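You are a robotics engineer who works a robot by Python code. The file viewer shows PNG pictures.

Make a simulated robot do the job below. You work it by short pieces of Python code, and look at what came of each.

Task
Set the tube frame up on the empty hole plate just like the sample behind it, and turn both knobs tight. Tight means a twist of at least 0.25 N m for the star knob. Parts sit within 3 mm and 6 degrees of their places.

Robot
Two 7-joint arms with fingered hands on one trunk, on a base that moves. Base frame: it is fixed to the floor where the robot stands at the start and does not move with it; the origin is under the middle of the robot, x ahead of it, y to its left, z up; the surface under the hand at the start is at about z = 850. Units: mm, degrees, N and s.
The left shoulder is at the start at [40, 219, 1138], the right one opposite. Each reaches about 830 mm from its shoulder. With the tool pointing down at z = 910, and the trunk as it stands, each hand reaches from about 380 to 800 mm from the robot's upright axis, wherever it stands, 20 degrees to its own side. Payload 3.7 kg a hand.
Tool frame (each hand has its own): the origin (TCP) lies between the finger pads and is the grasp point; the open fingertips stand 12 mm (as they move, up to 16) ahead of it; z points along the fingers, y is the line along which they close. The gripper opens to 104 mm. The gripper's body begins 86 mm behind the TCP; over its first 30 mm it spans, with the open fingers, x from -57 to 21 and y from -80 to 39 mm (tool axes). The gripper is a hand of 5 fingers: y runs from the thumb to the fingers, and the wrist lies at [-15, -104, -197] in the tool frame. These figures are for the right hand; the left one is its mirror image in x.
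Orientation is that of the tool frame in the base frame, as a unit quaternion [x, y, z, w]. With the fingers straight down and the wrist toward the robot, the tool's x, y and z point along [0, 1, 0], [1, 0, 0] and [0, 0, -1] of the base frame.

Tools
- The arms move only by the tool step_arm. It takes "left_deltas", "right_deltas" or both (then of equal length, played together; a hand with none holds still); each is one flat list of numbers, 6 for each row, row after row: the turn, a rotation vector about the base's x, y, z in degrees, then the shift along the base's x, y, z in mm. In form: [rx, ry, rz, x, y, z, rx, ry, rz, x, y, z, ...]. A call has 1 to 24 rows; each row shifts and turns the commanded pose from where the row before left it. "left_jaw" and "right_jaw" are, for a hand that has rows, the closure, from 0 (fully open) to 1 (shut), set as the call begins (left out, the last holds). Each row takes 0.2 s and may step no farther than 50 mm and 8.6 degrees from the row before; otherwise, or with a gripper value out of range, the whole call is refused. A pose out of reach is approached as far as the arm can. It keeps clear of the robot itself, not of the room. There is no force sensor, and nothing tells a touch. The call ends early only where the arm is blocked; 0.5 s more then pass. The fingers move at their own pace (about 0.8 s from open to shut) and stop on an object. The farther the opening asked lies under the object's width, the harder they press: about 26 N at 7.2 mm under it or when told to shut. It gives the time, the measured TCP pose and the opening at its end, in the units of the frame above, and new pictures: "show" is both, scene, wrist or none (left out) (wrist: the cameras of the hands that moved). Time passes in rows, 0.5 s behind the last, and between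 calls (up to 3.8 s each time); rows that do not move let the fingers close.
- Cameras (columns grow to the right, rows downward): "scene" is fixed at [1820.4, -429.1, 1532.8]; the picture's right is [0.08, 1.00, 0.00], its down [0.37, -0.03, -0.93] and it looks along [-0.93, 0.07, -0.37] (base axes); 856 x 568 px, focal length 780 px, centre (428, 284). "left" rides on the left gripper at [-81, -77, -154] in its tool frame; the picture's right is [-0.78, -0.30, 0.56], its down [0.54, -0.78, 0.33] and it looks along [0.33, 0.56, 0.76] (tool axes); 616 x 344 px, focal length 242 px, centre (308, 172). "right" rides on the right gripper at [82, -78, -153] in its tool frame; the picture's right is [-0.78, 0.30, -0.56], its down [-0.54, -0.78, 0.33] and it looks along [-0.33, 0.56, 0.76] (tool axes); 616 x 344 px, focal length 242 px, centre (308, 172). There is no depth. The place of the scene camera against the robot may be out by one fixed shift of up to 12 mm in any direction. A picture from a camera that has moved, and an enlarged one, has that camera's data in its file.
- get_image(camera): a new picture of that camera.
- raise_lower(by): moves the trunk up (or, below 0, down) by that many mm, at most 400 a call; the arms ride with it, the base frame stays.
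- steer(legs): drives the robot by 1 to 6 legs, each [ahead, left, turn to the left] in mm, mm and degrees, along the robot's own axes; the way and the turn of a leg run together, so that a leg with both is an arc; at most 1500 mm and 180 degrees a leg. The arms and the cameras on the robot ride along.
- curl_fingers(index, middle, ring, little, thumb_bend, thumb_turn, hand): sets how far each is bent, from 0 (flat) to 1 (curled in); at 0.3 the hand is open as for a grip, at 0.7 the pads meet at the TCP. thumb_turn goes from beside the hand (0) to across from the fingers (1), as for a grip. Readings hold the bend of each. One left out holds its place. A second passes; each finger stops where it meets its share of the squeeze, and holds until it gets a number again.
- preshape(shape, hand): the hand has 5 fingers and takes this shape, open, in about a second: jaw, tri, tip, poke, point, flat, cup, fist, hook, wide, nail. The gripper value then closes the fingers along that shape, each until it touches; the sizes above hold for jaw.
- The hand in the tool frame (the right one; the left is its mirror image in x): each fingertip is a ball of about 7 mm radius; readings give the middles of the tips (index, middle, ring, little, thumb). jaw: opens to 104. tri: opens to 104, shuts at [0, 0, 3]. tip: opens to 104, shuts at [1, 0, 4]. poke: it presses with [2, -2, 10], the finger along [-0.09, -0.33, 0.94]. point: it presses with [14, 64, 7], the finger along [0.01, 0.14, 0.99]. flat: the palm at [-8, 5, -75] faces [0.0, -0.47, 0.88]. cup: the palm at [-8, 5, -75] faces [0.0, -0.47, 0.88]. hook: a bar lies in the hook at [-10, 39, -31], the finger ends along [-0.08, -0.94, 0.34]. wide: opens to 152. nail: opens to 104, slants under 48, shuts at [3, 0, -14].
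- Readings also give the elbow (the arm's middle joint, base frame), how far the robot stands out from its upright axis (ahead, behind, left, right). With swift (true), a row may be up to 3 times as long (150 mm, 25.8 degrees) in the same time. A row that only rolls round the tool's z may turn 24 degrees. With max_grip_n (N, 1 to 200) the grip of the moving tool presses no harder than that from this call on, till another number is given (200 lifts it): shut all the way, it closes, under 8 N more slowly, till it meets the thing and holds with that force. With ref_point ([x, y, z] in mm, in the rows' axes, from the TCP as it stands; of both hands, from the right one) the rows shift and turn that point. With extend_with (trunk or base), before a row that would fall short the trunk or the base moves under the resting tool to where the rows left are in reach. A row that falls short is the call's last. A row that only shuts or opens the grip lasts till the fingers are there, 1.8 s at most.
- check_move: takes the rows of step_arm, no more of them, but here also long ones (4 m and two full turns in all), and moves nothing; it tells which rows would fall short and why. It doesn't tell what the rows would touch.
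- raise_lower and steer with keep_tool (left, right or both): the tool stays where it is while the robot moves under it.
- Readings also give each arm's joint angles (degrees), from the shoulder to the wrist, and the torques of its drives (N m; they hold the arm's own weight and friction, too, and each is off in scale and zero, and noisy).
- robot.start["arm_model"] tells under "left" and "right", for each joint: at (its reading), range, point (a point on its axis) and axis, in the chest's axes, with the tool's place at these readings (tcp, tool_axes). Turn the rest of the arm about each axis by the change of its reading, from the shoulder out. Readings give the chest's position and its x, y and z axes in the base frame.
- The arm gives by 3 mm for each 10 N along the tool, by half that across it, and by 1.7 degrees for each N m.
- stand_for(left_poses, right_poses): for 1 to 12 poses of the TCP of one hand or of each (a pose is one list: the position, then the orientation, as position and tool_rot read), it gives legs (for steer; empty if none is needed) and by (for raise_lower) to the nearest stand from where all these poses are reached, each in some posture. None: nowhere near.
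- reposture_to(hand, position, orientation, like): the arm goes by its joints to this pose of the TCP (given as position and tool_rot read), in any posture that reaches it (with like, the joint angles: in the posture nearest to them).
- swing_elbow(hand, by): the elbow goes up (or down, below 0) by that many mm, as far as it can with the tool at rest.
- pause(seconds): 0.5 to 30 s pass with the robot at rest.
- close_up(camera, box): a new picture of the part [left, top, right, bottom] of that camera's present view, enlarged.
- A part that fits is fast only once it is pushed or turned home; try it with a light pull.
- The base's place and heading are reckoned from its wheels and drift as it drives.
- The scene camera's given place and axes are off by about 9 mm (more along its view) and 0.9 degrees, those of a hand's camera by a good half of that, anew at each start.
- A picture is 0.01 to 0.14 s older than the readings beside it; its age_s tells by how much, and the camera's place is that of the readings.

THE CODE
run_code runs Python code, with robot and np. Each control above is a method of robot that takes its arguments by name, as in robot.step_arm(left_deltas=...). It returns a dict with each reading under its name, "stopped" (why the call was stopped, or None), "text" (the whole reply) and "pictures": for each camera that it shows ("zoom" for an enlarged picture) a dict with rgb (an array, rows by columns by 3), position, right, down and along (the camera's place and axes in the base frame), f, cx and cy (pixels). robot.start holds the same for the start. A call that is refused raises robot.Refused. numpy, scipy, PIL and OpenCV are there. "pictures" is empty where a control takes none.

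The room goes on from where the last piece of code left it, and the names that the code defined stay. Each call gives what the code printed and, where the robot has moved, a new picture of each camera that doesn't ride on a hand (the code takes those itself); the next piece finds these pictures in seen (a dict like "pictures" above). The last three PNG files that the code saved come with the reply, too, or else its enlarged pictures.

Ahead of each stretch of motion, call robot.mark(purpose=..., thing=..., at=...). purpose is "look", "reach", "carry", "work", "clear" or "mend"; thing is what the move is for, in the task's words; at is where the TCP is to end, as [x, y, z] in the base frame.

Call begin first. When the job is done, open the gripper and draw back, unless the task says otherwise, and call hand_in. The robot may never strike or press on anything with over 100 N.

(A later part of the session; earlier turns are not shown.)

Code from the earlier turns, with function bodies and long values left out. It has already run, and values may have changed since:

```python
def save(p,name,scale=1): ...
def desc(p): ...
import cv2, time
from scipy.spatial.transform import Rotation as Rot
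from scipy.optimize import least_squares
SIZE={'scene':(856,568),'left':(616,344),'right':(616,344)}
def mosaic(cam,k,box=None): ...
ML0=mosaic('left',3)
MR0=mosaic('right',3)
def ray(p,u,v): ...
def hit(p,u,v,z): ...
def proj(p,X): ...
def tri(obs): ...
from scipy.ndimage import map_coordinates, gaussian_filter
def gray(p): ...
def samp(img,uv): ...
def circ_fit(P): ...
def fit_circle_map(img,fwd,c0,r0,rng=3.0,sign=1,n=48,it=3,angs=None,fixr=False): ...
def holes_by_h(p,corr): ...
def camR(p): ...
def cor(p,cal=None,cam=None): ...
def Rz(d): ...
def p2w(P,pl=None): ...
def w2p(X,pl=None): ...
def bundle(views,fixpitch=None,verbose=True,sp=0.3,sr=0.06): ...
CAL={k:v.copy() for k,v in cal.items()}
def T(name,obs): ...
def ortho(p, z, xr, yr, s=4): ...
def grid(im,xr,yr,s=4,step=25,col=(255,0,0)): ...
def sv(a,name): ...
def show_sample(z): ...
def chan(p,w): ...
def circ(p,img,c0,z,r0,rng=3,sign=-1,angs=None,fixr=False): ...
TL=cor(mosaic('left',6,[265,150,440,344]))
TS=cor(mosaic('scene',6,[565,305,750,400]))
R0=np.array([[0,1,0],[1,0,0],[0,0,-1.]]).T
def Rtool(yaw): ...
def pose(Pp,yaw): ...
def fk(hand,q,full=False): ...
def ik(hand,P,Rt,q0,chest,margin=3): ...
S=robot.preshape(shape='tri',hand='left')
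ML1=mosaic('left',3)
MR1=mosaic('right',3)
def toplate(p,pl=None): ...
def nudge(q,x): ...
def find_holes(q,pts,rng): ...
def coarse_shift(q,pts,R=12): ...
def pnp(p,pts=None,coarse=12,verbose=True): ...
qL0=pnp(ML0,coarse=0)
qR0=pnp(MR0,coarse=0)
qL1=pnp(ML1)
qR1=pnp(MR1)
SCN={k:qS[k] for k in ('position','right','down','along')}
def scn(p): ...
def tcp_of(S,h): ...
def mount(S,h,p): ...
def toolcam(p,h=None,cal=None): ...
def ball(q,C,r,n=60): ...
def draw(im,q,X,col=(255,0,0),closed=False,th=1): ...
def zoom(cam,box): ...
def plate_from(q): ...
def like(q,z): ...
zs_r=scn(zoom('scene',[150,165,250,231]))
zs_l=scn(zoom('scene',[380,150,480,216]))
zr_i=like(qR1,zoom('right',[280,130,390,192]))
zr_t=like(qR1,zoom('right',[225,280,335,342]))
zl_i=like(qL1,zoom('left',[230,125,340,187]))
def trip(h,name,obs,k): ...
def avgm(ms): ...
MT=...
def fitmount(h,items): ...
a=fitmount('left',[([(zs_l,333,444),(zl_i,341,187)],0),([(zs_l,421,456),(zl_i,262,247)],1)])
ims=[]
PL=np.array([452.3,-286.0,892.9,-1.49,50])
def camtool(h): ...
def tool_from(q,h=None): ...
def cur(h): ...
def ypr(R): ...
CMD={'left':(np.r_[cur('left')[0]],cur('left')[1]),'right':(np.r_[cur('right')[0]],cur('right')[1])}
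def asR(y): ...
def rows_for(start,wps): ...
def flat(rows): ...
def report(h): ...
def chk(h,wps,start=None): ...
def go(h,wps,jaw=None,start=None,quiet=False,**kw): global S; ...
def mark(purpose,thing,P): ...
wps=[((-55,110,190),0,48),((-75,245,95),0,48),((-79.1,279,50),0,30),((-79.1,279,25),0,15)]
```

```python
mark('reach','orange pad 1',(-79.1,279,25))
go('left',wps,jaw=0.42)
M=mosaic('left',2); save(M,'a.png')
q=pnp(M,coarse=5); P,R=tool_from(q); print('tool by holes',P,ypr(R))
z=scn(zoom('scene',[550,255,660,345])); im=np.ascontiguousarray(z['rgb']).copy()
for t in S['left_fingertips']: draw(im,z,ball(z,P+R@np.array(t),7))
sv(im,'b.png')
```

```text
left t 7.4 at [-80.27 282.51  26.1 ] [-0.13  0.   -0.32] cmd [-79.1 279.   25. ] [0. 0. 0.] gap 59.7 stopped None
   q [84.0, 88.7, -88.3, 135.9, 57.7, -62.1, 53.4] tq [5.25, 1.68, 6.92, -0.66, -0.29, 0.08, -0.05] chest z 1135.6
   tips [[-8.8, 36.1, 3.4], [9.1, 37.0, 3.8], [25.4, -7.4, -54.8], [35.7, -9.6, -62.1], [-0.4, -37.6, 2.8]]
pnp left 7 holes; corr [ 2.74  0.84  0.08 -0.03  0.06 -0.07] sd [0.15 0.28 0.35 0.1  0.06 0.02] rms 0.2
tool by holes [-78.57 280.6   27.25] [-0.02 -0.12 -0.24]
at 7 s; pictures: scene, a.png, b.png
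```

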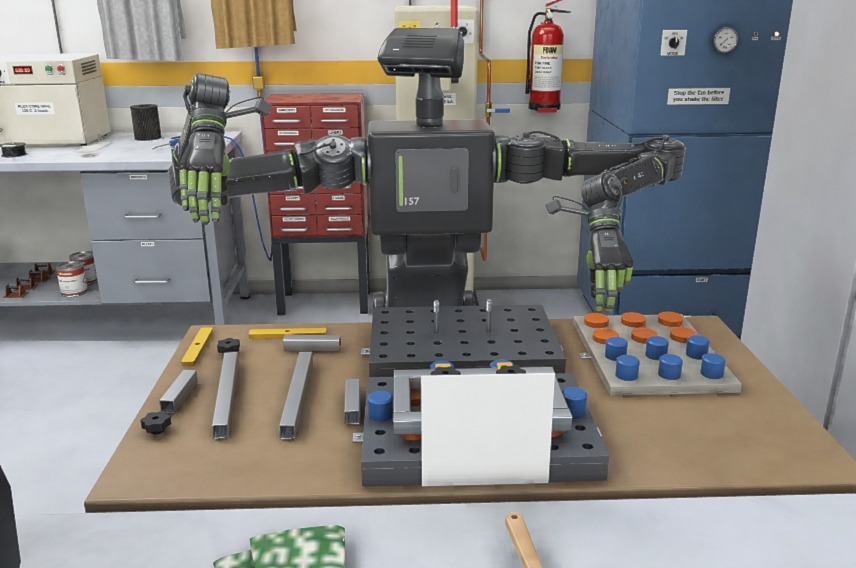

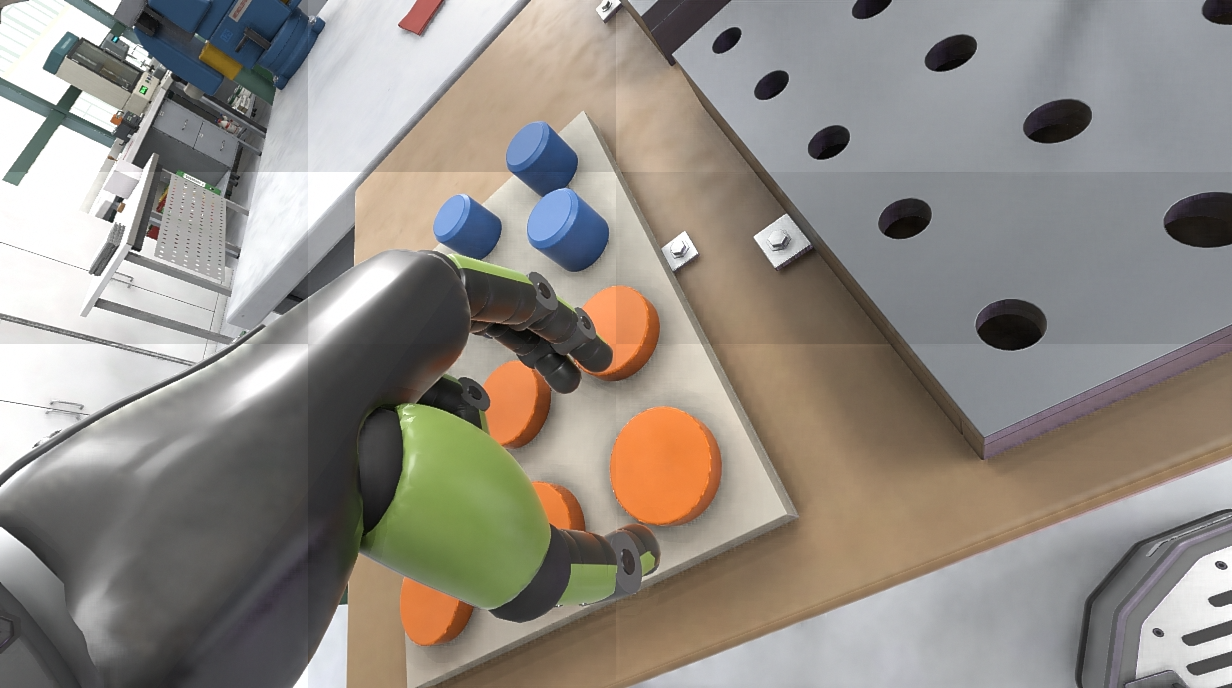

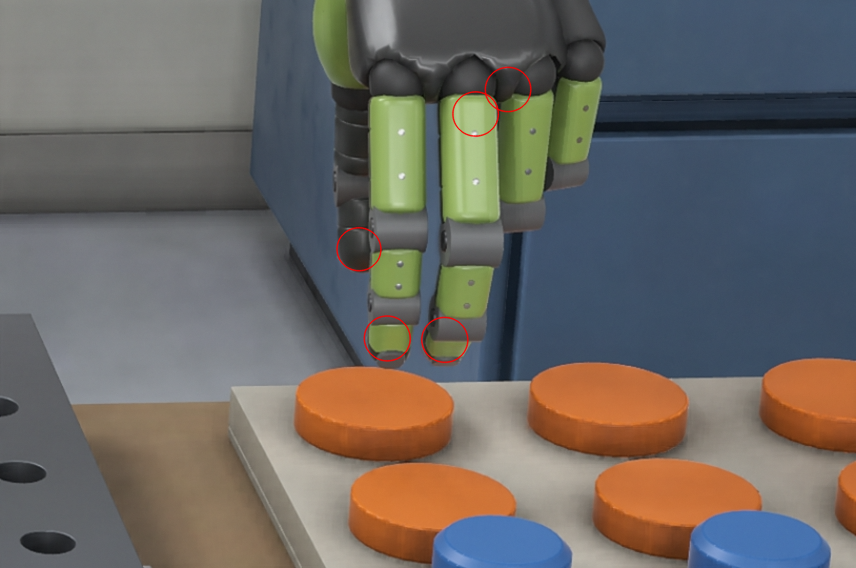

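```python
from scipy.spatial import ConvexHull
def ring(r,z,n=96):
    a=np.linspace(0,2*np.pi,n,endpoint=False); return np.c_[r*np.cos(a),r*np.sin(a),np.full(n,z)]
def colmask(q,kind):
    key='m_'+kind
    if key not in q:
        c=gaussian_filter(q['rgb'].astype(float),[0.7,0.7,0]); s=c.sum(2)+30
        R,G,B=c[...,0],c[...,1],c[...,2]
        if kind=='orange': m=(2*R-G-B)/s*2.2
        elif kind=='blue': m=(B-R)/s*3.2
        elif kind=='yellow': m=((R+G)/2-B)/s*3
        elif kind=='dark': m=-np.log(s)
        elif kind=='light': m=np.log(s)
        q[key]=m
    return q[key]
def place(x,M):
    R=Rot.from_rotvec(np.radians([x[3],x[4],0])).as_matrix()@Rz(x[5])
    return M@R.T+x[:3]
def hull_samples(q,X,step):
    uv=proj(q,X); v=ConvexHull(uv).vertices; out=[]
    acc=0
    for a,b in zip(v,np.roll(v,-1)):
        d=uv[b]-uv[a]; L=np.linalg.norm(d)
        if L<1e-6: continue
        n=np.array([d[1],-d[0]])/L
        t=acc
        while t<L: out.append((a,b,t/L,n)); t+=step
        acc=t-L
    return out
def hullfit(views,model,x0,sig,kind,rng=3.0,thr=0.25,it=5,show=None,verbose=True):
    """model(x)->(N,3) points of a convex body; sig: prior sd per parameter"""
    x=np.array(x0,float); x0=x.copy(); sig=np.array(sig,float)
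    for k in range(it):
        X=model(x); data=[]
        for q in views:
            img=colmask(q,kind); H,W=img.shape
            ppm=q['f']/((X.mean(0)-q['position'])@q['along'])
            hs=hull_samples(q,X,1.5*ppm)
            a=np.array([h[0] for h in hs]); b=np.array([h[1] for h in hs]); t=np.array([h[2] for h in hs])[:,None]; n=np.array([h[3] for h in hs])
            uv=proj(q,X[a]*(1-t)+X[b]*t)
            rr=np.linspace(-rng,rng,49)*ppm
            pr=samp(img,uv[:,None]+n[:,None]*rr[None,:,None])
            g=-np.gradient(gaussian_filter(pr,[0,max(0.7,0.15*48/(2*rng))]),axis=1); idx=g[:,2:-2].argmax(1)+2
            ii=np.arange(len(idx)); g0,g1,g2=g[ii,idx-1],g[ii,idx],g[ii,idx+1]
            off=rr[idx]+np.clip(0.5*(g0-g2)/(g0-2*g1+g2-1e-9),-1,1)*(rr[1]-rr[0])
            E=uv+n*off[:,None]
            con=samp(img,E-n*0.8*ppm)-samp(img,E+n*0.8*ppm)
            ok=(con>thr)&(E[:,0]>3)&(E[:,0]<W-3)&(E[:,1]>3)&(E[:,1]<H-3)
            data.append((q,a[ok],b[ok],t[ok],n[ok],E[ok],ppm,len(ok)))
        def res(x,split=False):
            X=model(x); o=[(((proj(q,X[a]*(1-t)+X[b]*t)-E)*n).sum(1)/ppm) for q,a,b,t,n,E,ppm,_ in data]
            if split: return o
            return np.concatenate(o)
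        sc=max(0.15,rng*0.25)
        for _ in range(3):
            w=1/np.sqrt(1+(res(x)/sc)**2)**2
            s=least_squares(lambda x:np.r_[res(x)*w/0.25,(x-x0)/sig],x); x=s.x
        rng=max(1.0,rng*0.6)
    sd=np.sqrt(np.diag(np.linalg.inv(s.jac.T@s.jac)))
    if verbose: print('fit',x,'sd',sd,[(int((np.abs(r)<0.3).sum()),d[-1],round(float(np.median(np.abs(r))),2) if len(r) else None) for r,d in zip(res(x,True),data)])
    if show:
        ims=[]
        for d in data:
            q=d[0]; X=model(x); uv=proj(q,X); c=uv.mean(0); hw=max(np.ptp(uv,axis=0).max()*0.8,30); k=560/(2*hw)
            A=np.array([[k,0,280-k*(c[0]-0.5)-0.5],[0,k,280-k*(c[1]-0.5)-0.5]])
            im=cv2.warpAffine(np.ascontiguousarray(q['rgb']),A,(560,560),flags=cv2.INTER_CUBIC)
            hv=(uv[ConvexHull(uv).vertices]-c)*k+280-0.5
            cv2.polylines(im,[np.round(hv*16).astype(np.int32)],True,(0,255,0),1,cv2.LINE_AA,4)
            for e in (d[5]-c)*k+280: cv2.circle(im,(int(e[0]),int(e[1])),1,(255,0,255),-1)
            ims.append(im)
        sv(np.hstack(ims),show)
    return x
def padM(r=25,h=12,b=0.6): return np.vstack([ring(r-b,0),ring(r,-b),ring(r,-h)])
def stopM(r=19,h=33,b=3,c=3): return np.vstack([ring(r-c,0),ring(r,-b),ring(r,-h)])
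def around(cam,q,X,k):
    """zoomed picture about point X at scale k, with the pose of q"""
    W,H=SIZE[cam]; base={'scene':(780.3,428,284)}.get(cam,(241.7,308,172))
    c=proj(dict(q,f=base[0],cx=base[1],cy=base[2]),np.asarray(X,float))
    w,h=W/k,H/k; x0=min(max(c[0]-w/2,0),W-w); y0=min(max(c[1]-h/2,0),H-h)
    return like(q,zoom(cam,[x0,y0,x0+w,y0+h]))
z1=around('left',q,(-79,279,-15),4); z2=around('scene',SCN,(-40,279,-15),6)
x=hullfit([z1,z2],lambda x:place(x,padM(x[6],x[7])),[-79.1,279,-12,0,0,0,25,12],[3,3,3,.01,.01,.01,1,2],'orange',show='a.png')
x=hullfit([like(qL0,TL),scn(TS)],lambda x:place(x,padM(x[6],x[7])),[-79.1,279,-12,0,0,0,25,12],[3,3,3,.01,.01,.01,1,2],'orange')
z1=around('left',q,(100,279,0),5); z2=around('scene',SCN,(148,279,-5),6)
x=hullfit([z1,z2],lambda x:place(x,stopM(x[6],x[7],x[8],x[9])),[148.7,279,9,0,0,0,19,33,3,3],[3,3,3,.01,.01,.01,1,2,1,1],'blue',show='b.png')
```

```text
fit [-78.99 279.21 -11.69  -0.     0.    -0.    24.78  11.62] sd [0.04 0.04 0.06 0.01 0.01 0.01 0.03 0.1 ] [(102, 106, 0.05), (88, 91, 0.09)]
fit [-79.02 279.   -11.68  -0.     0.    -0.    24.87  11.6 ] sd [0.03 0.04 0.06 0.01 0.01 0.01 0.03 0.09] [(112, 116, 0.07), (74, 92, 0.1)]
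fit [149.2  279.11   9.05  -0.    -0.    -0.    19.52  32.38   2.93   2.82] sd [0.07 0.03 0.22 0.01 0.01 0.01 0.03 0.23 0.27 0.36] [(75, 101, 0.08), (84, 99, 0.09)]
at 7 s; pictures: a.png, b.png
```

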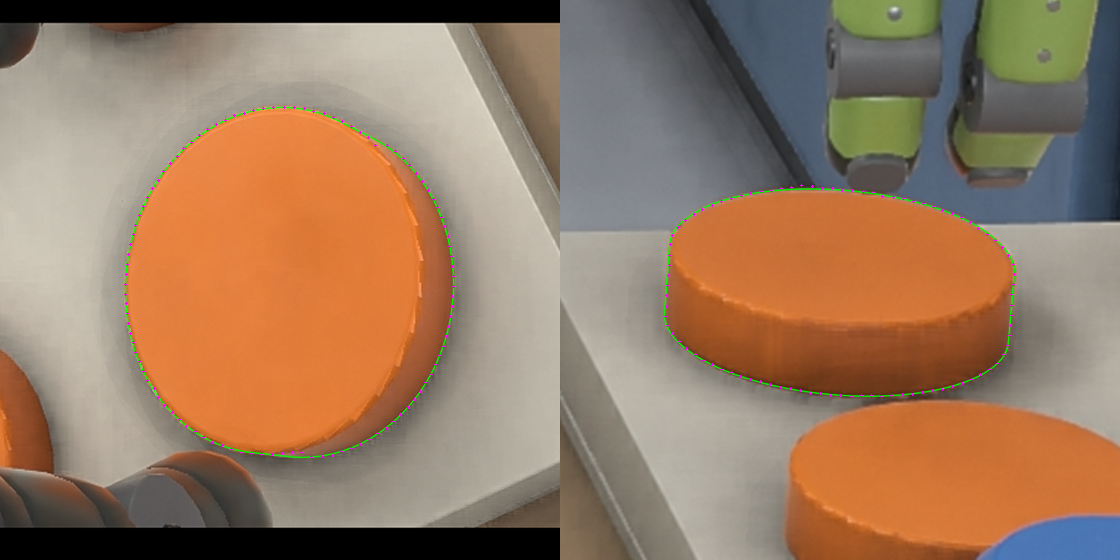

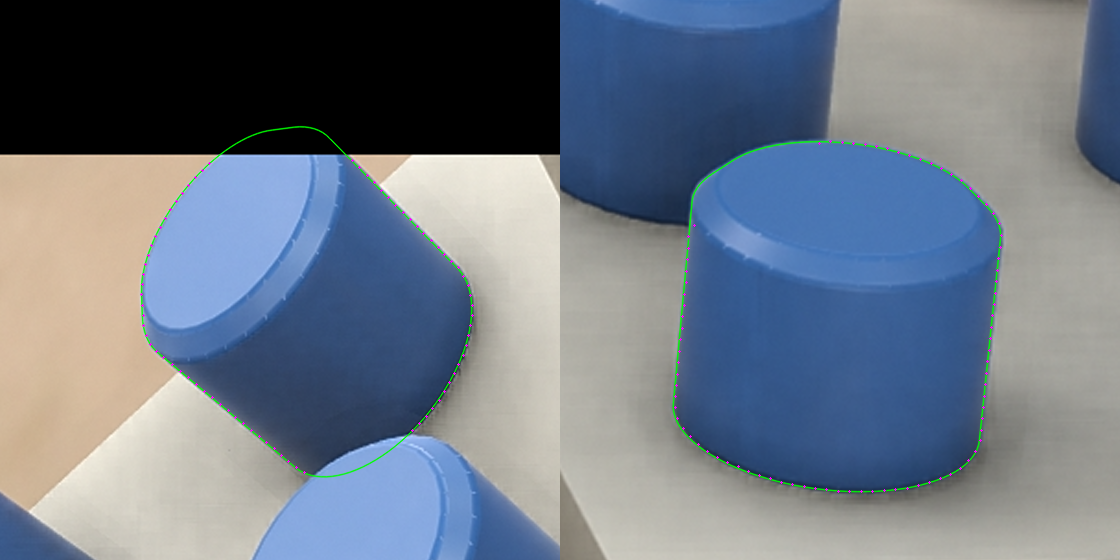

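```python
PADM=padM(24.83,11.6); STOPM=stopM(19.5,32.5,2.95,2.9)
CMD['left']=(P,CMD['left'][1])
mark('reach','orange pad 1',(-79,279.1,-12.2))
go('left',[((-79,279.1,-4),0,16),((-79,279.1,-12.2),0,5)])
def look(h,k=2,box=None,pts=None,coarse=4):
    M=mosaic(h,k,box); q=pnp(M,pts,coarse=coarse); P,R=tool_from(q); print('tool by holes',P,ypr(R)); return q,P,R
q,P,R=look('left'); save(q,'a.png')
z=scn(zoom('scene',[565,285,665,351])); im=np.ascontiguousarray(z['rgb']).copy()
sv(im,'b.png')
```

```text
left t 9.1 at [-81.56 278.27 -12.9 ] [-0.13  0.01 -0.49] cmd [-79.  279.1 -12.2] [0. 0. 0.] gap 60.2 stopped None
   q [78.2, 87.7, -92.2, 135.3, 48.1, -57.1, 58.5] tq [3.93, 2.66, 5.99, 0.27, -0.24, -0.04, 0.06] chest z 1135.6
   tips [[-8.8, 36.1, 3.4], [9.8, 37.7, 4.2], [25.4, -7.4, -54.8], [35.7, -9.6, -62.1], [-0.4, -37.6, 2.8]]
pnp left 4 holes; corr [ 1.23 -0.14 -0.56  0.    0.07  0.05] sd [0.15 1.14 0.59 0.49 0.11 0.04] rms 0.37
tool by holes [-80.39 278.45 -12.88] [-0.03 -0.1  -0.37]
at 9 s; pictures: scene, a.png, b.png
```

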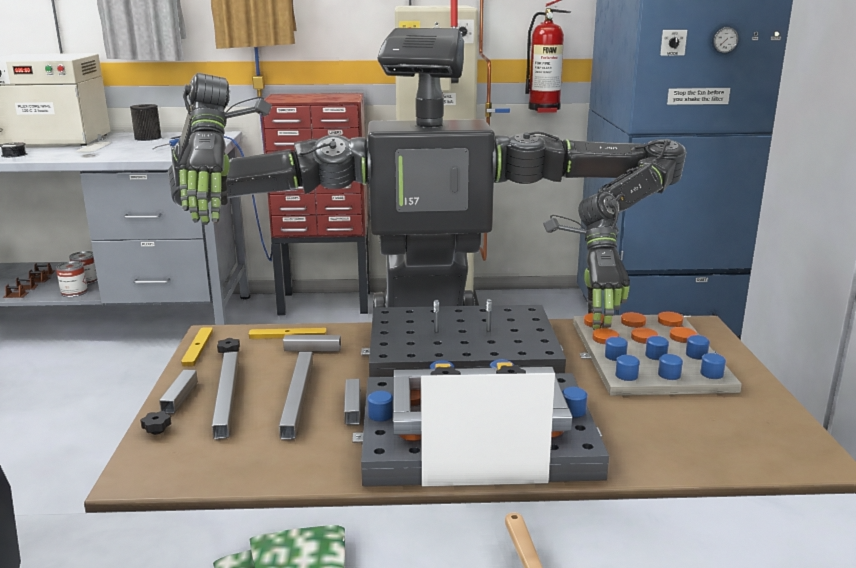

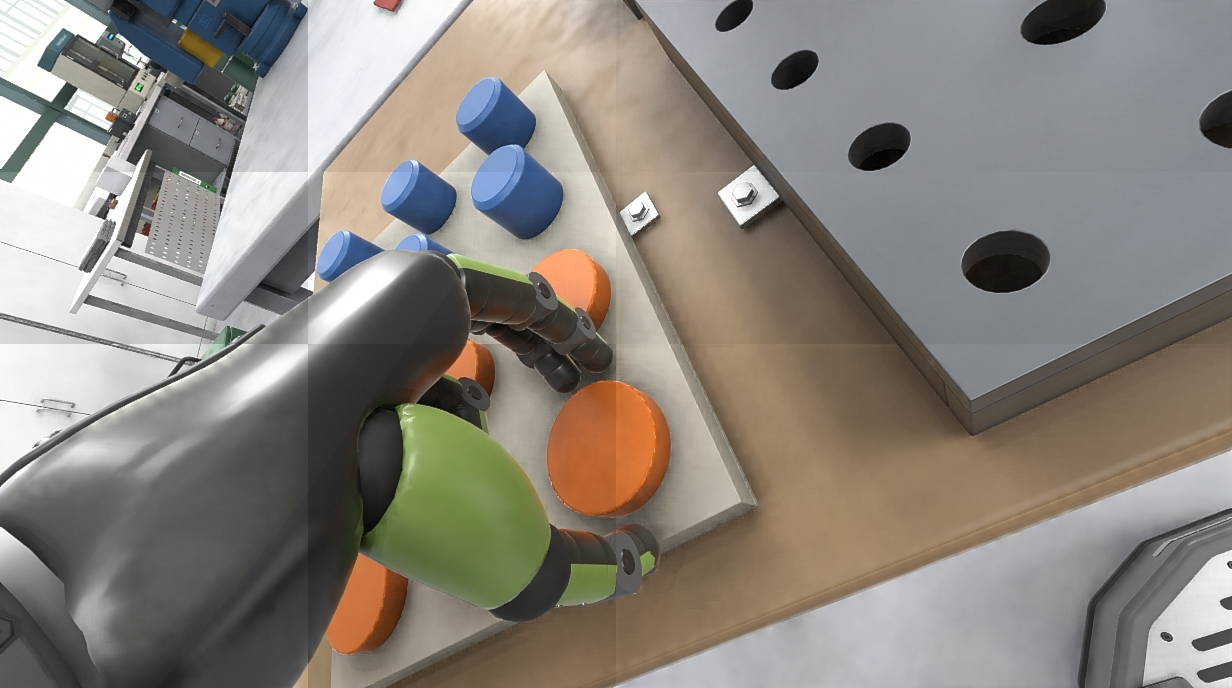

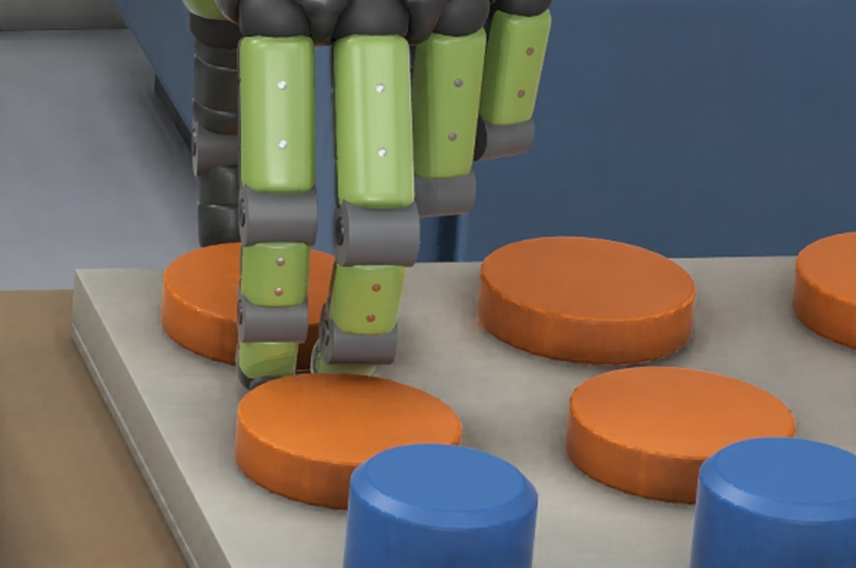

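```python
def toolview(h,X,k):
    """zoomed hand picture posed in a frame with the tool's origin and upright axes (as at yaw 0)"""
    c,Rc=camtool(h); q={'position':R0@c}; q['right'],q['down'],q['along']=(R0@Rc).T
    return around(h,q,X,k)
def inhand(h,Mdl,kind,x0,k=3,tilt=0.01,show=None,rng=4):
    z=toolview(h,np.array(x0)-[0,0,8],k)
    return hullfit([z],lambda x:place(x,Mdl),[*x0,0,0,0],[4,4,4,tilt,tilt,.01],kind,rng=rng,show=show)
x=inhand('left',PADM,'orange',(1,0.5,1.2))
CMD['left']=(P,CMD['left'][1])
go('left',[((-79.2,279.0,-12.6),0,5),'w','w','w'],jaw=1,max_grip_n=18)
x=inhand('left',PADM,'orange',(0,0,1.2),show='a.png')
print(S['left_bend'])
```

```text
fit [ 1.71  0.82  0.85 -0.    0.   -0.  ] sd [0.09 0.1  0.18 0.01 0.01 0.01] [(95, 104, 0.06)]
left t 10.3 at [-81.26 278.18 -12.3 ] [-0.13 -0.16 -0.33] cmd [-79.2 279.  -12.6] [0. 0. 0.] gap 43.6 stopped None
   q [78.3, 87.4, -92.0, 134.8, 48.5, -57.1, 58.2] tq [4.25, 2.52, 5.75, -0.13, -0.33, -0.03, -0.01] chest z 1135.6
   tips [[-9.1, 25.7, 3.6], [8.7, 26.8, 3.8], [25.3, -6.5, -55.8], [35.7, -9.6, -62.1], [0.3, -32.4, 3.6]]
fit [-1.45  0.45  0.71 -0.    0.    0.  ] sd [0.09 0.11 0.19 0.01 0.01 0.01] [(89, 104, 0.09)]
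[0.55, 0.55, 0.95, 0.97, 0.51, 1.0]
at 10 s; pictures: scene, a.png
```

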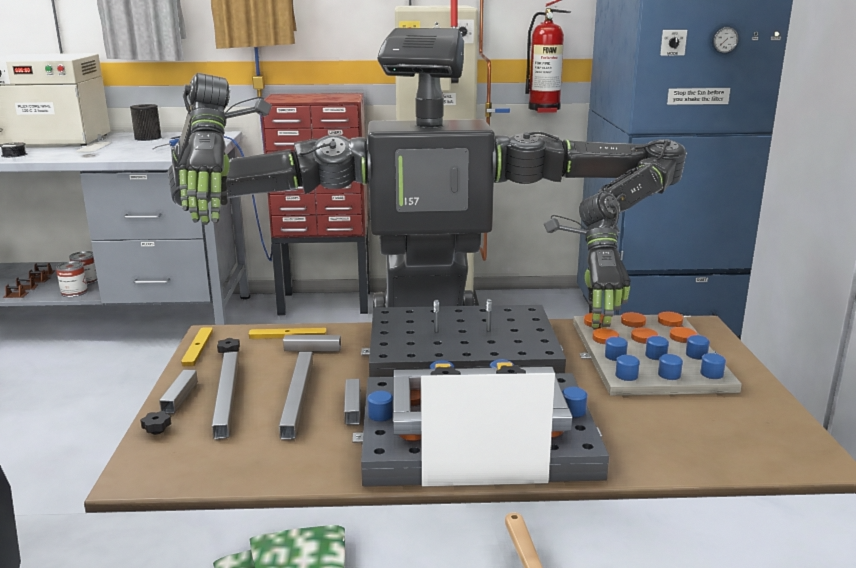

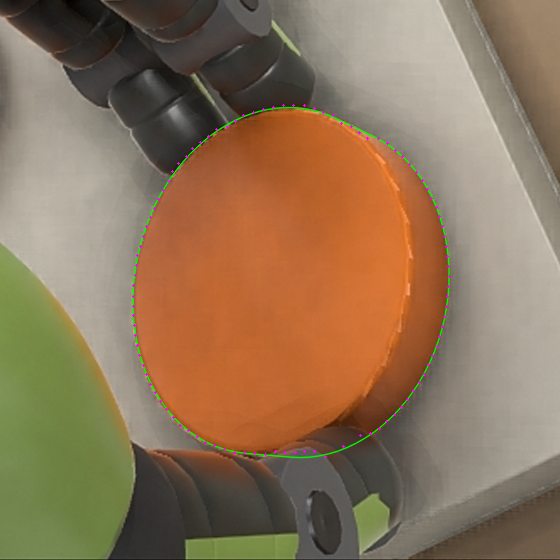

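```python
for n,a,b in (('ring PIP',(474,394),(418,196)),('index PIP',(543,290),(245,213)),('index DIP',(584,325),(243,322)),('thumb IP',(627,562),(195,147))):
    X,e=tri([(q,*a),(z,*b)]); print(n,R.T@(X-P),e)
up=[((-79.2,279,-4),0,8),((-79.2,279,20),0,12),((-76,270,55),0,40),((-65,200,105),3,48),((-50,-70,112),12,49),((-50,-97,90),12,40),((-49,-100,40),12,26)]
chk('left',up)
```

```text
ring PIP [ 25.75  28.91 -33.72] [0.69, 0.69]
index PIP [-18.35  45.18 -37.37] [0.18, 0.18]
index DIP [-15.86  44.12 -10.05] [0.59, 0.59]
thumb IP [ -7.86 -43.82 -17.69] [0.23, 0.23]
16 rows: every row is in reach
left fingertips at the last pose, as now bent (base frame): [[427.0, -389.0, 928.0], [424.0, -371.0, 928.0], [388.0, -361.0, 988.0], [384.0, -351.0, 994.0], [367.0, -391.0, 929.0]]
at 10 s; pictures: scene
```

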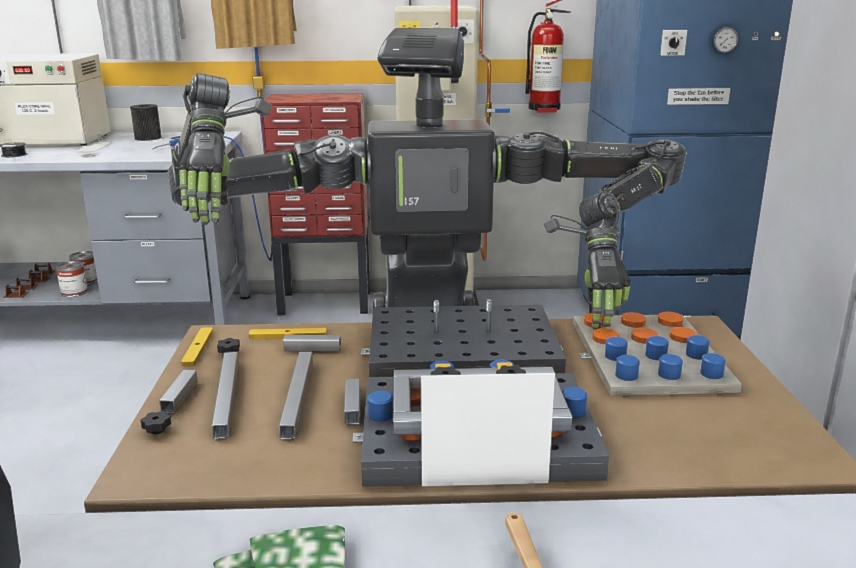

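```python
mark('carry','orange pad 1',(-50,-100,12))
go('left',[((-79.2,279,-4),0,5),((-79.2,279,26),0,11)])
x=inhand('left',PADM,'orange',(-1.5,0,1.0),tilt=3,show='a.png')
z=around('scene',SCN,(-79,279,15),6); save(z,'b.png')
```

```text
left t 11.7 at [-79.98 279.11  25.5 ] [ 0.03 -0.08 -0.08] cmd [-79.2 279.   26. ] [0. 0. 0.] gap 40.0 stopped None
   q [82.3, 88.1, -86.9, 135.8, 57.4, -62.6, 53.9] tq [6.07, 1.28, 7.61, -0.98, -0.44, 0.27, 0.01] chest z 1135.5
   tips [[-9.1, 25.7, 3.6], [9.4, 26.1, 3.8], [24.6, -6.0, -65.7], [36.5, -5.2, -69.9], [-0.5, -31.4, 3.2]]
fit [-0.34  0.91  0.71 -0.74  0.26  0.  ] sd [0.23 0.2  0.5  0.55 0.56 0.01] [(70, 104, 0.07)]
at 12 s; pictures: scene, a.png, b.png
```

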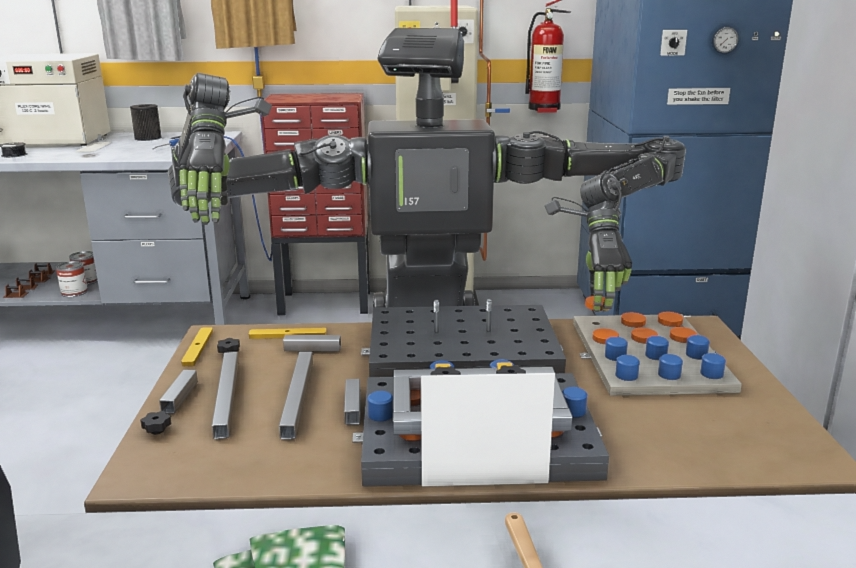

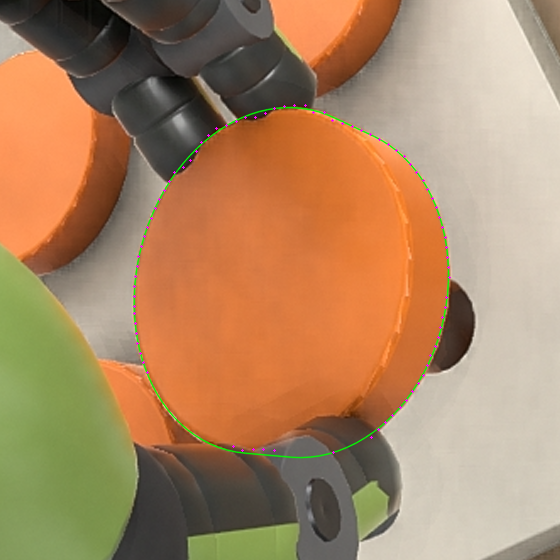

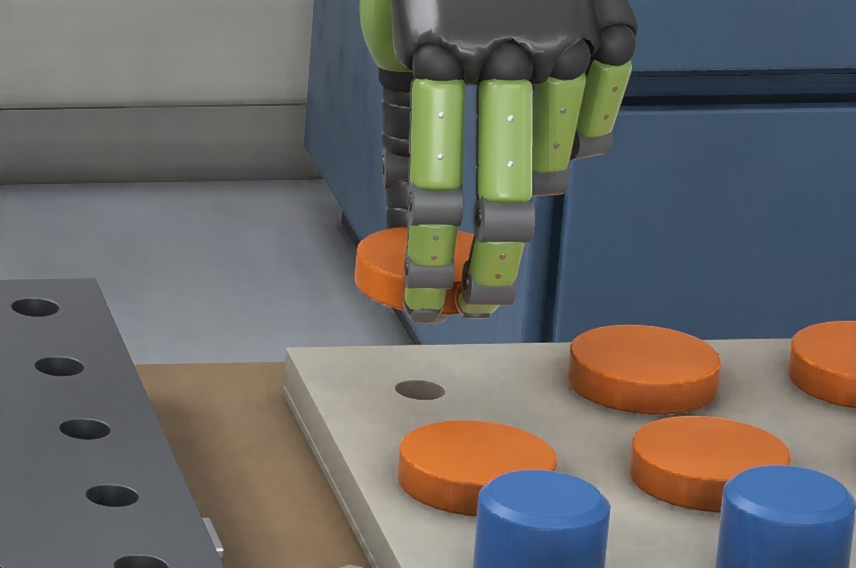

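```python
go('left',[((-76,265,65),0,42),((-66,190,102),0,48),((-52,-60,108),0,50),((-50,-95,88),0,42),((-50,-100,48),0,42),((-49.7,-100.8,30),0,12)])
def pegpose(h,q,Mdl,kind,X0,tilt=2,show=None,scene=True,k=3):
    vs=[around(h,q,np.array(X0)-[0,0,8],k)]
    if scene: vs.append(around('scene',SCN,X0,6))
    return hullfit(vs,lambda x:place(x,Mdl),[*X0,0,0,0],[4,4,4,tilt,tilt,.01],kind,rng=3.5,show=show)
q,P,R=look('left'); save(q,'b.png')
x=pegpose('left',q,PADM,'orange',P+[-0.4,0.8,0.7],show='a.png')
x1=pegpose('left',q,PADM,'orange',P+[-0.4,0.8,0.7],scene=False)
print('pin tip',place(x,np.array([[0,0,-24.]])))
```

```text
left t 15.3 at [ -51.37 -101.77   26.6 ] [0.03 0.   0.  ] cmd [ -49.7 -100.8   30. ] [0. 0. 0.] gap 39.8 stopped None
   q [90.4, 7.4, -94.6, 113.2, 52.6, -94.8, 103.9] tq [13.82, 1.0, 8.19, -0.69, -0.69, -0.58, 0.0] chest z 1138.7
   tips [[-9.1, 25.7, 3.6], [9.4, 26.1, 3.8], [25.0, -4.6, -64.4], [37.2, -4.8, -71.0], [-0.5, -31.4, 3.2]]
pnp left 11 holes; corr [ 1.83  0.94 -0.44 -0.01 -0.07  0.08] sd [0.12 0.08 0.15 0.03 0.04 0.01] rms 0.35
tool by holes [ -50.21 -101.54   26.94] [ 0.09 -0.06  0.02]
fit [ -50.58 -100.7    27.64   -0.14    0.02   -0.  ] sd [0.06 0.05 0.07 0.22 0.26 0.01] [(76, 104, 0.08), (42, 90, 0.13)]
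fit [ -50.46 -100.66   27.37    0.36   -0.32    0.  ] sd [0.15 0.15 0.35 0.47 0.49 0.01] [(80, 104, 0.07)]
pin tip [[ -50.59 -100.76    3.64]]
at 15 s; pictures: scene, b.png, a.png
```

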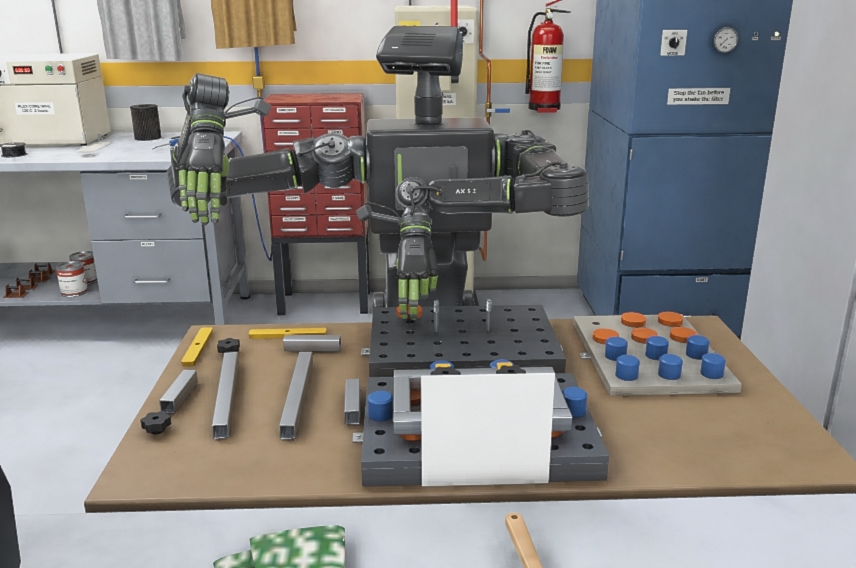

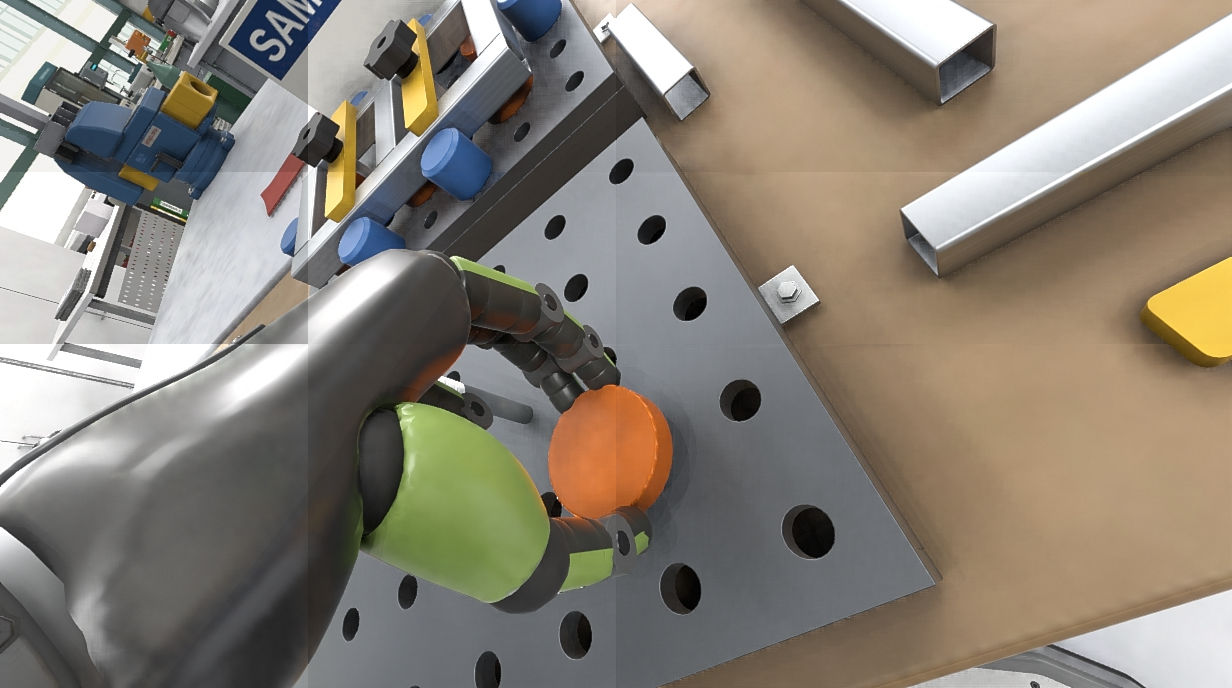

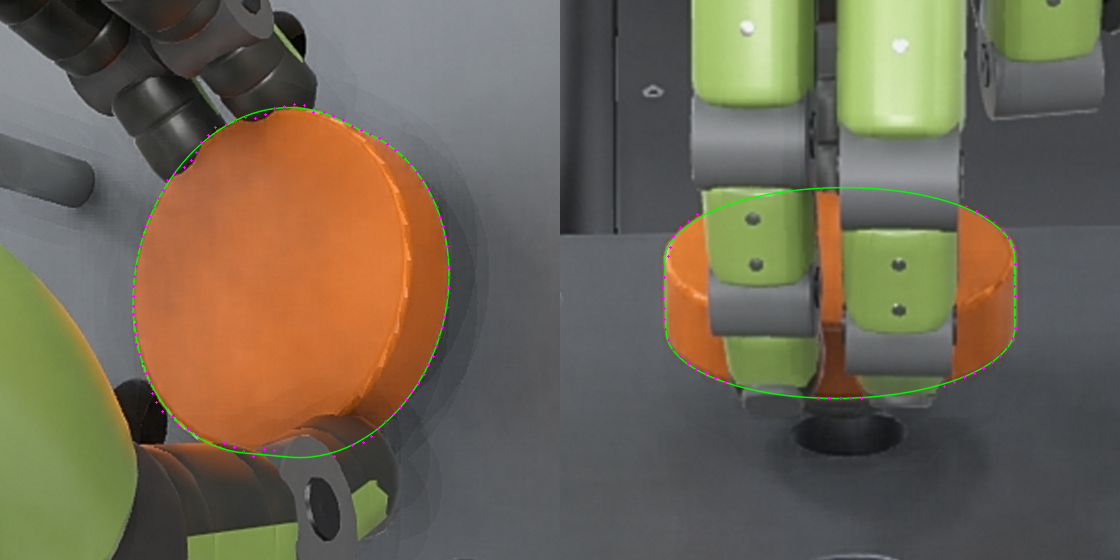

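```python
CMD['left']=(CMD['left'][0]-np.array([-0.86,0.95,1.57]),CMD['left'][1])   # back to the plain sum of all rows
def rel(h,ds,**kw):
    P0=CMD[h][0]
    return go(h,[d if isinstance(d,str) else (P0+np.array(d[0],float),None,d[1]) for d in ds],**kw)
rel('left',[((0.6,0.75,-1),5),((0.6,0.75,-9),4)])
q,P,R=look('left')
x=pegpose('left',q,PADM,'orange',P+[-0.4,0.8,0.7],show='a.png')
```

```text
left t 16.3 at [-51.62 -99.98  20.7 ] [-0.13  0.    0.  ] cmd [ -48.24 -101.     19.43] [0. 0. 0.] gap 39.8 stopped None
   q [89.6, 7.8, -95.3, 113.4, 51.6, -94.3, 104.0] tq [13.17, 1.12, 6.8, -0.6, -0.57, -0.74, -0.01] chest z 1138.7
   tips [[-9.1, 25.7, 3.6], [9.4, 26.1, 3.8], [25.0, -4.6, -64.4], [37.2, -4.8, -71.0], [-0.5, -31.4, 3.2]]
pnp left 11 holes; corr [ 0.81  1.09  1.01 -0.02 -0.08  0.09] sd [0.11 0.08 0.14 0.03 0.04 0.01] rms 0.43
tool by holes [-49.97 -99.7   20.07] [ 0.05 -0.1  -0.  ]
fit [-50.4  -99.05  21.01  -1.16  -0.11   0.  ] sd [0.06 0.05 0.07 0.22 0.26 0.01] [(79, 104, 0.1), (37, 90, 0.21)]
at 16 s; pictures: scene, a.png
```

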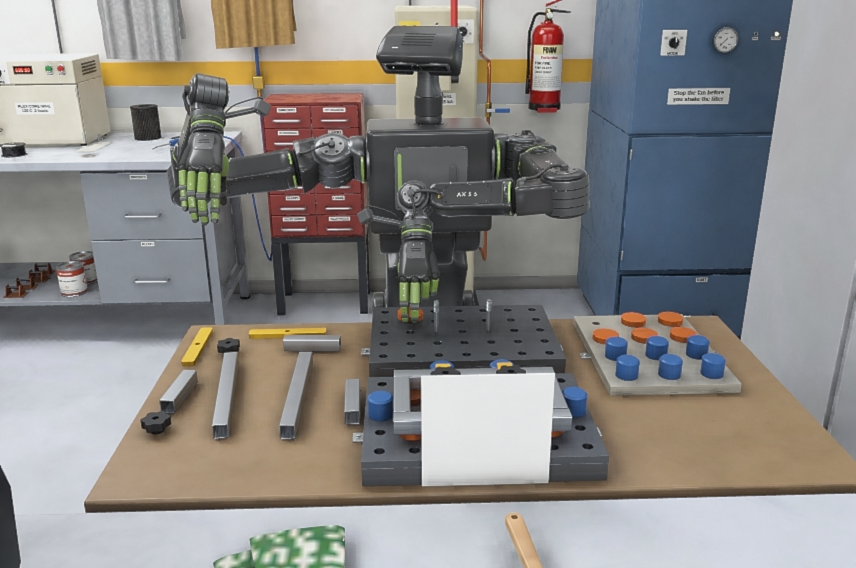

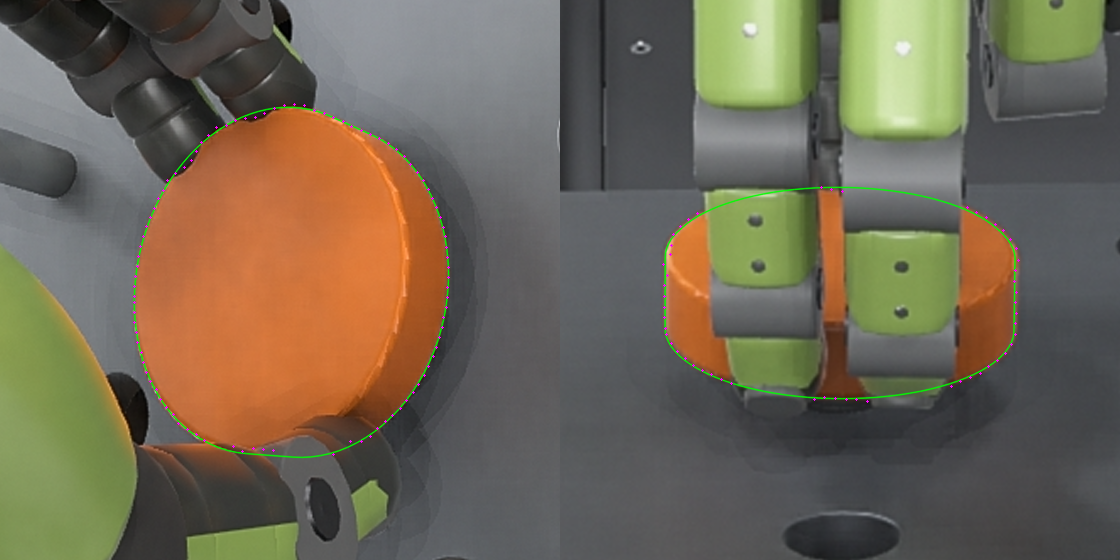

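```python
rel('left',[((0.3,-0.8,-2),3),((0.3,-0.8,-9.8),4)])
q,P,R=look('left')
x=pegpose('left',q,PADM,'orange',P+[-0.4,0.8,0.7],show='a.png')
```

```text
left t 17.3 at [ -49.99 -100.93   11.5 ] [-0.05  0.    0.  ] cmd [ -47.94 -101.8     9.63] [0. 0. 0.] gap 39.6 stopped None
   q [88.7, 7.5, -96.2, 112.8, 50.4, -93.8, 104.3] tq [12.68, 0.42, 7.5, -1.32, -0.64, -0.46, -0.05] chest z 1138.7
   tips [[-9.1, 25.7, 3.6], [9.4, 26.1, 3.8], [25.0, -4.6, -64.4], [37.2, -4.8, -71.0], [-0.5, -31.4, 3.2]]
pnp left 10 holes; corr [ 1.    0.26  0.08 -0.04 -0.05  0.03] sd [0.1  0.1  0.14 0.04 0.04 0.02] rms 0.45
tool by holes [ -49.11 -100.49   11.19] [ 0.1  -0.04 -0.05]
fit [-49.66 -99.75  12.23   0.11   0.02  -0.  ] sd [0.06 0.05 0.07 0.21 0.27 0.01] [(77, 104, 0.09), (40, 90, 0.16)]
at 17 s; pictures: scene, a.png
```

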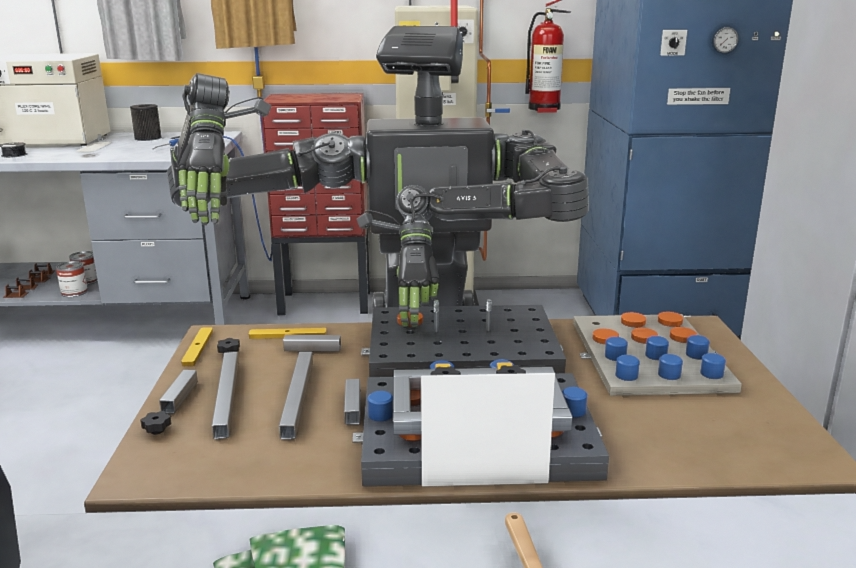

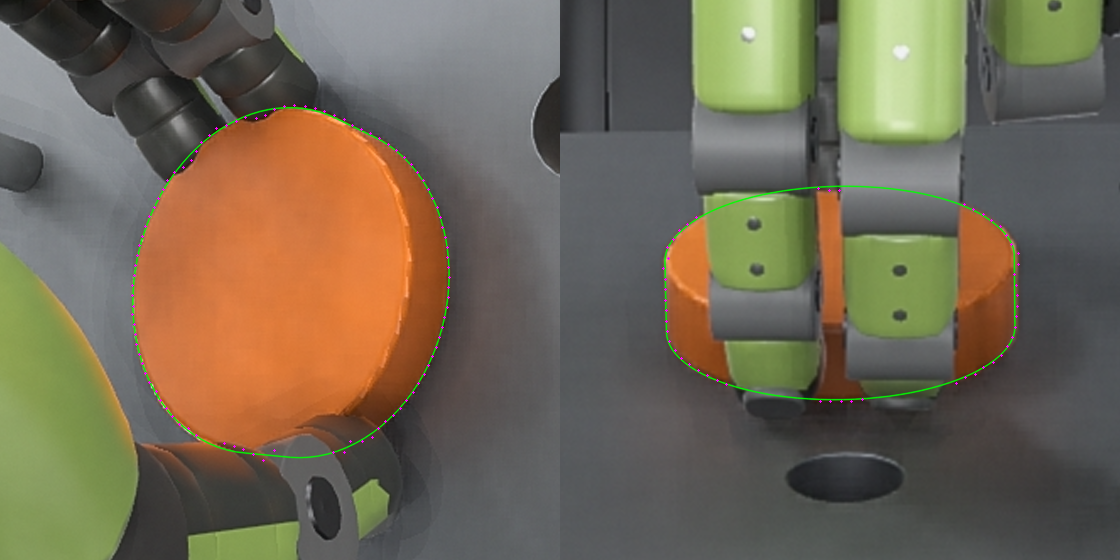

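```python
OFF=np.array([-0.9,1.0,1.5])   # actual minus command at the tray
def topick(name,G,jaw,via,wait=2):
    P0=CMD['left'][0]; G=np.array(G,float); C=G-OFF
    mark('reach',name,G)
    w=['w']*wait+[(P0+[0,0,20],0,20)]+via+[(C+[0,-12,62],0,48),(C+[0,0,26],0,38),(C+[0,0,6],0,20),(C,0,6)]
    go('left',w,jaw=jaw)
topick('orange pad 2',(-79,355,-12.4),0.42,[((-50,-95,75),0,46),((-52,-60,98),0,45),((-62,180,98),0,49)])
x=inhand('left',PADM,'orange',(0,0,0.7),show='a.png')
```

```text
left t 22.4 at [-79.73 354.05 -12.9 ] [-0.05 -0.16 -0.16] cmd [-78.1 354.  -13.9] [0. 0. 0.] gap 60.3 stopped None
   q [77.9, 95.9, -91.2, 126.1, 59.9, -47.5, 40.1] tq [3.67, 2.45, 6.93, -0.58, -0.17, 0.14, 0.04] chest z 1135.3
   tips [[-8.9, 37.0, 4.4], [8.6, 37.1, 3.8], [25.6, -6.4, -55.8], [35.9, -9.3, -62.0], [0.6, -37.9, 3.6]]
fit [-0.9   1.85  1.1  -0.    0.   -0.  ] sd [0.08 0.1  0.17 0.01 0.01 0.01] [(98, 104, 0.05)]
at 22 s; pictures: scene, a.png
```

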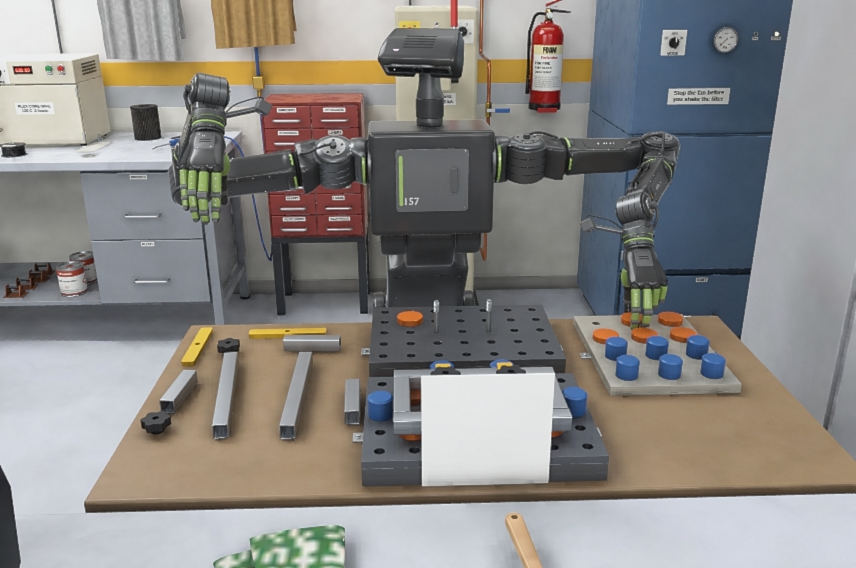

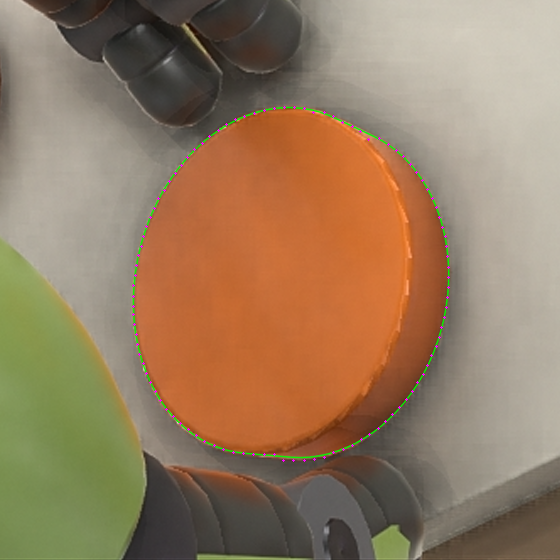

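```python
OFFP=np.array([-1.4,1.2,0.6]); HOLD=np.array([-0.4,0.8,0.8])
def carry(name,x,hole,hold,zhov,zseat,via,grip=18,yaw=0):
    P0=CMD['left'][0]+np.clip(x[:3]-hold,-3,3)
    H=np.array([hole[0]-hold[0],hole[1]-hold[1],zhov])-OFFP
    mark('carry',name,(hole[0],hole[1],zseat))
    w=[(P0,None,5),'w','w',(P0+[0,0,6],None,6),(P0+[0,0,20],None,14),(P0+[0,-3,50],None,32)]+via+[(H+[0,3,40],yaw,46),(H+[0,0,14],yaw,28),(H+[0,0,3],yaw,12),(H,yaw,4)]
    go('left',w,jaw=1,max_grip_n=grip)
def hoverlook(Mdl,kind,hold,show='a.png',scene=True):
    q,P,R=look('left')
    x=pegpose('left',q,Mdl,kind,P+R@R0.T@hold,show=show,scene=scene)
    print('held at',R0@R.T@(x[:3]-P))
    return x
carry('orange pad 2',x,(-50,0),HOLD,29,11.5,[((-70,300,82),0,46),((-54,100,96),0,50),((-50,25,92),0,42)])
x=hoverlook(PADM,'orange',HOLD)
```

```text
left t 27.3 at [-51.87  -1.95  30.  ] [-0.05  0.    0.  ] cmd [-48.2  -2.   28.4] [0. 0. 0.] gap 0.0 stopped None
   q [88.8, 27.0, -93.1, 126.9, 50.2, -93.0, 98.0] tq [12.48, 0.55, 7.37, -0.52, -0.51, -0.44, 0.05] chest z 1140.5
   tips [[-7.5, 1.7, 4.2], [7.8, 0.6, 3.5], [25.2, -4.0, -65.5], [37.2, -5.0, -70.0], [0.0, -3.0, 2.5]]
pnp left 21 holes; corr [ 1.35  0.35  0.02 -0.06 -0.08 -0.05] sd [0.07 0.08 0.06 0.02 0.02 0.01] rms 0.56
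tool by holes [-49.69  -0.89  29.59] [ 0.08 -0.07  0.02]
fit [-50.1   -0.09  30.39   0.     0.     0.  ] sd [4.   4.   4.   2.   2.   0.01] [(0, 104, None), (0, 90, None)]
held at [-0.4  0.8  0.8]
at 27 s; pictures: scene, a.png
```

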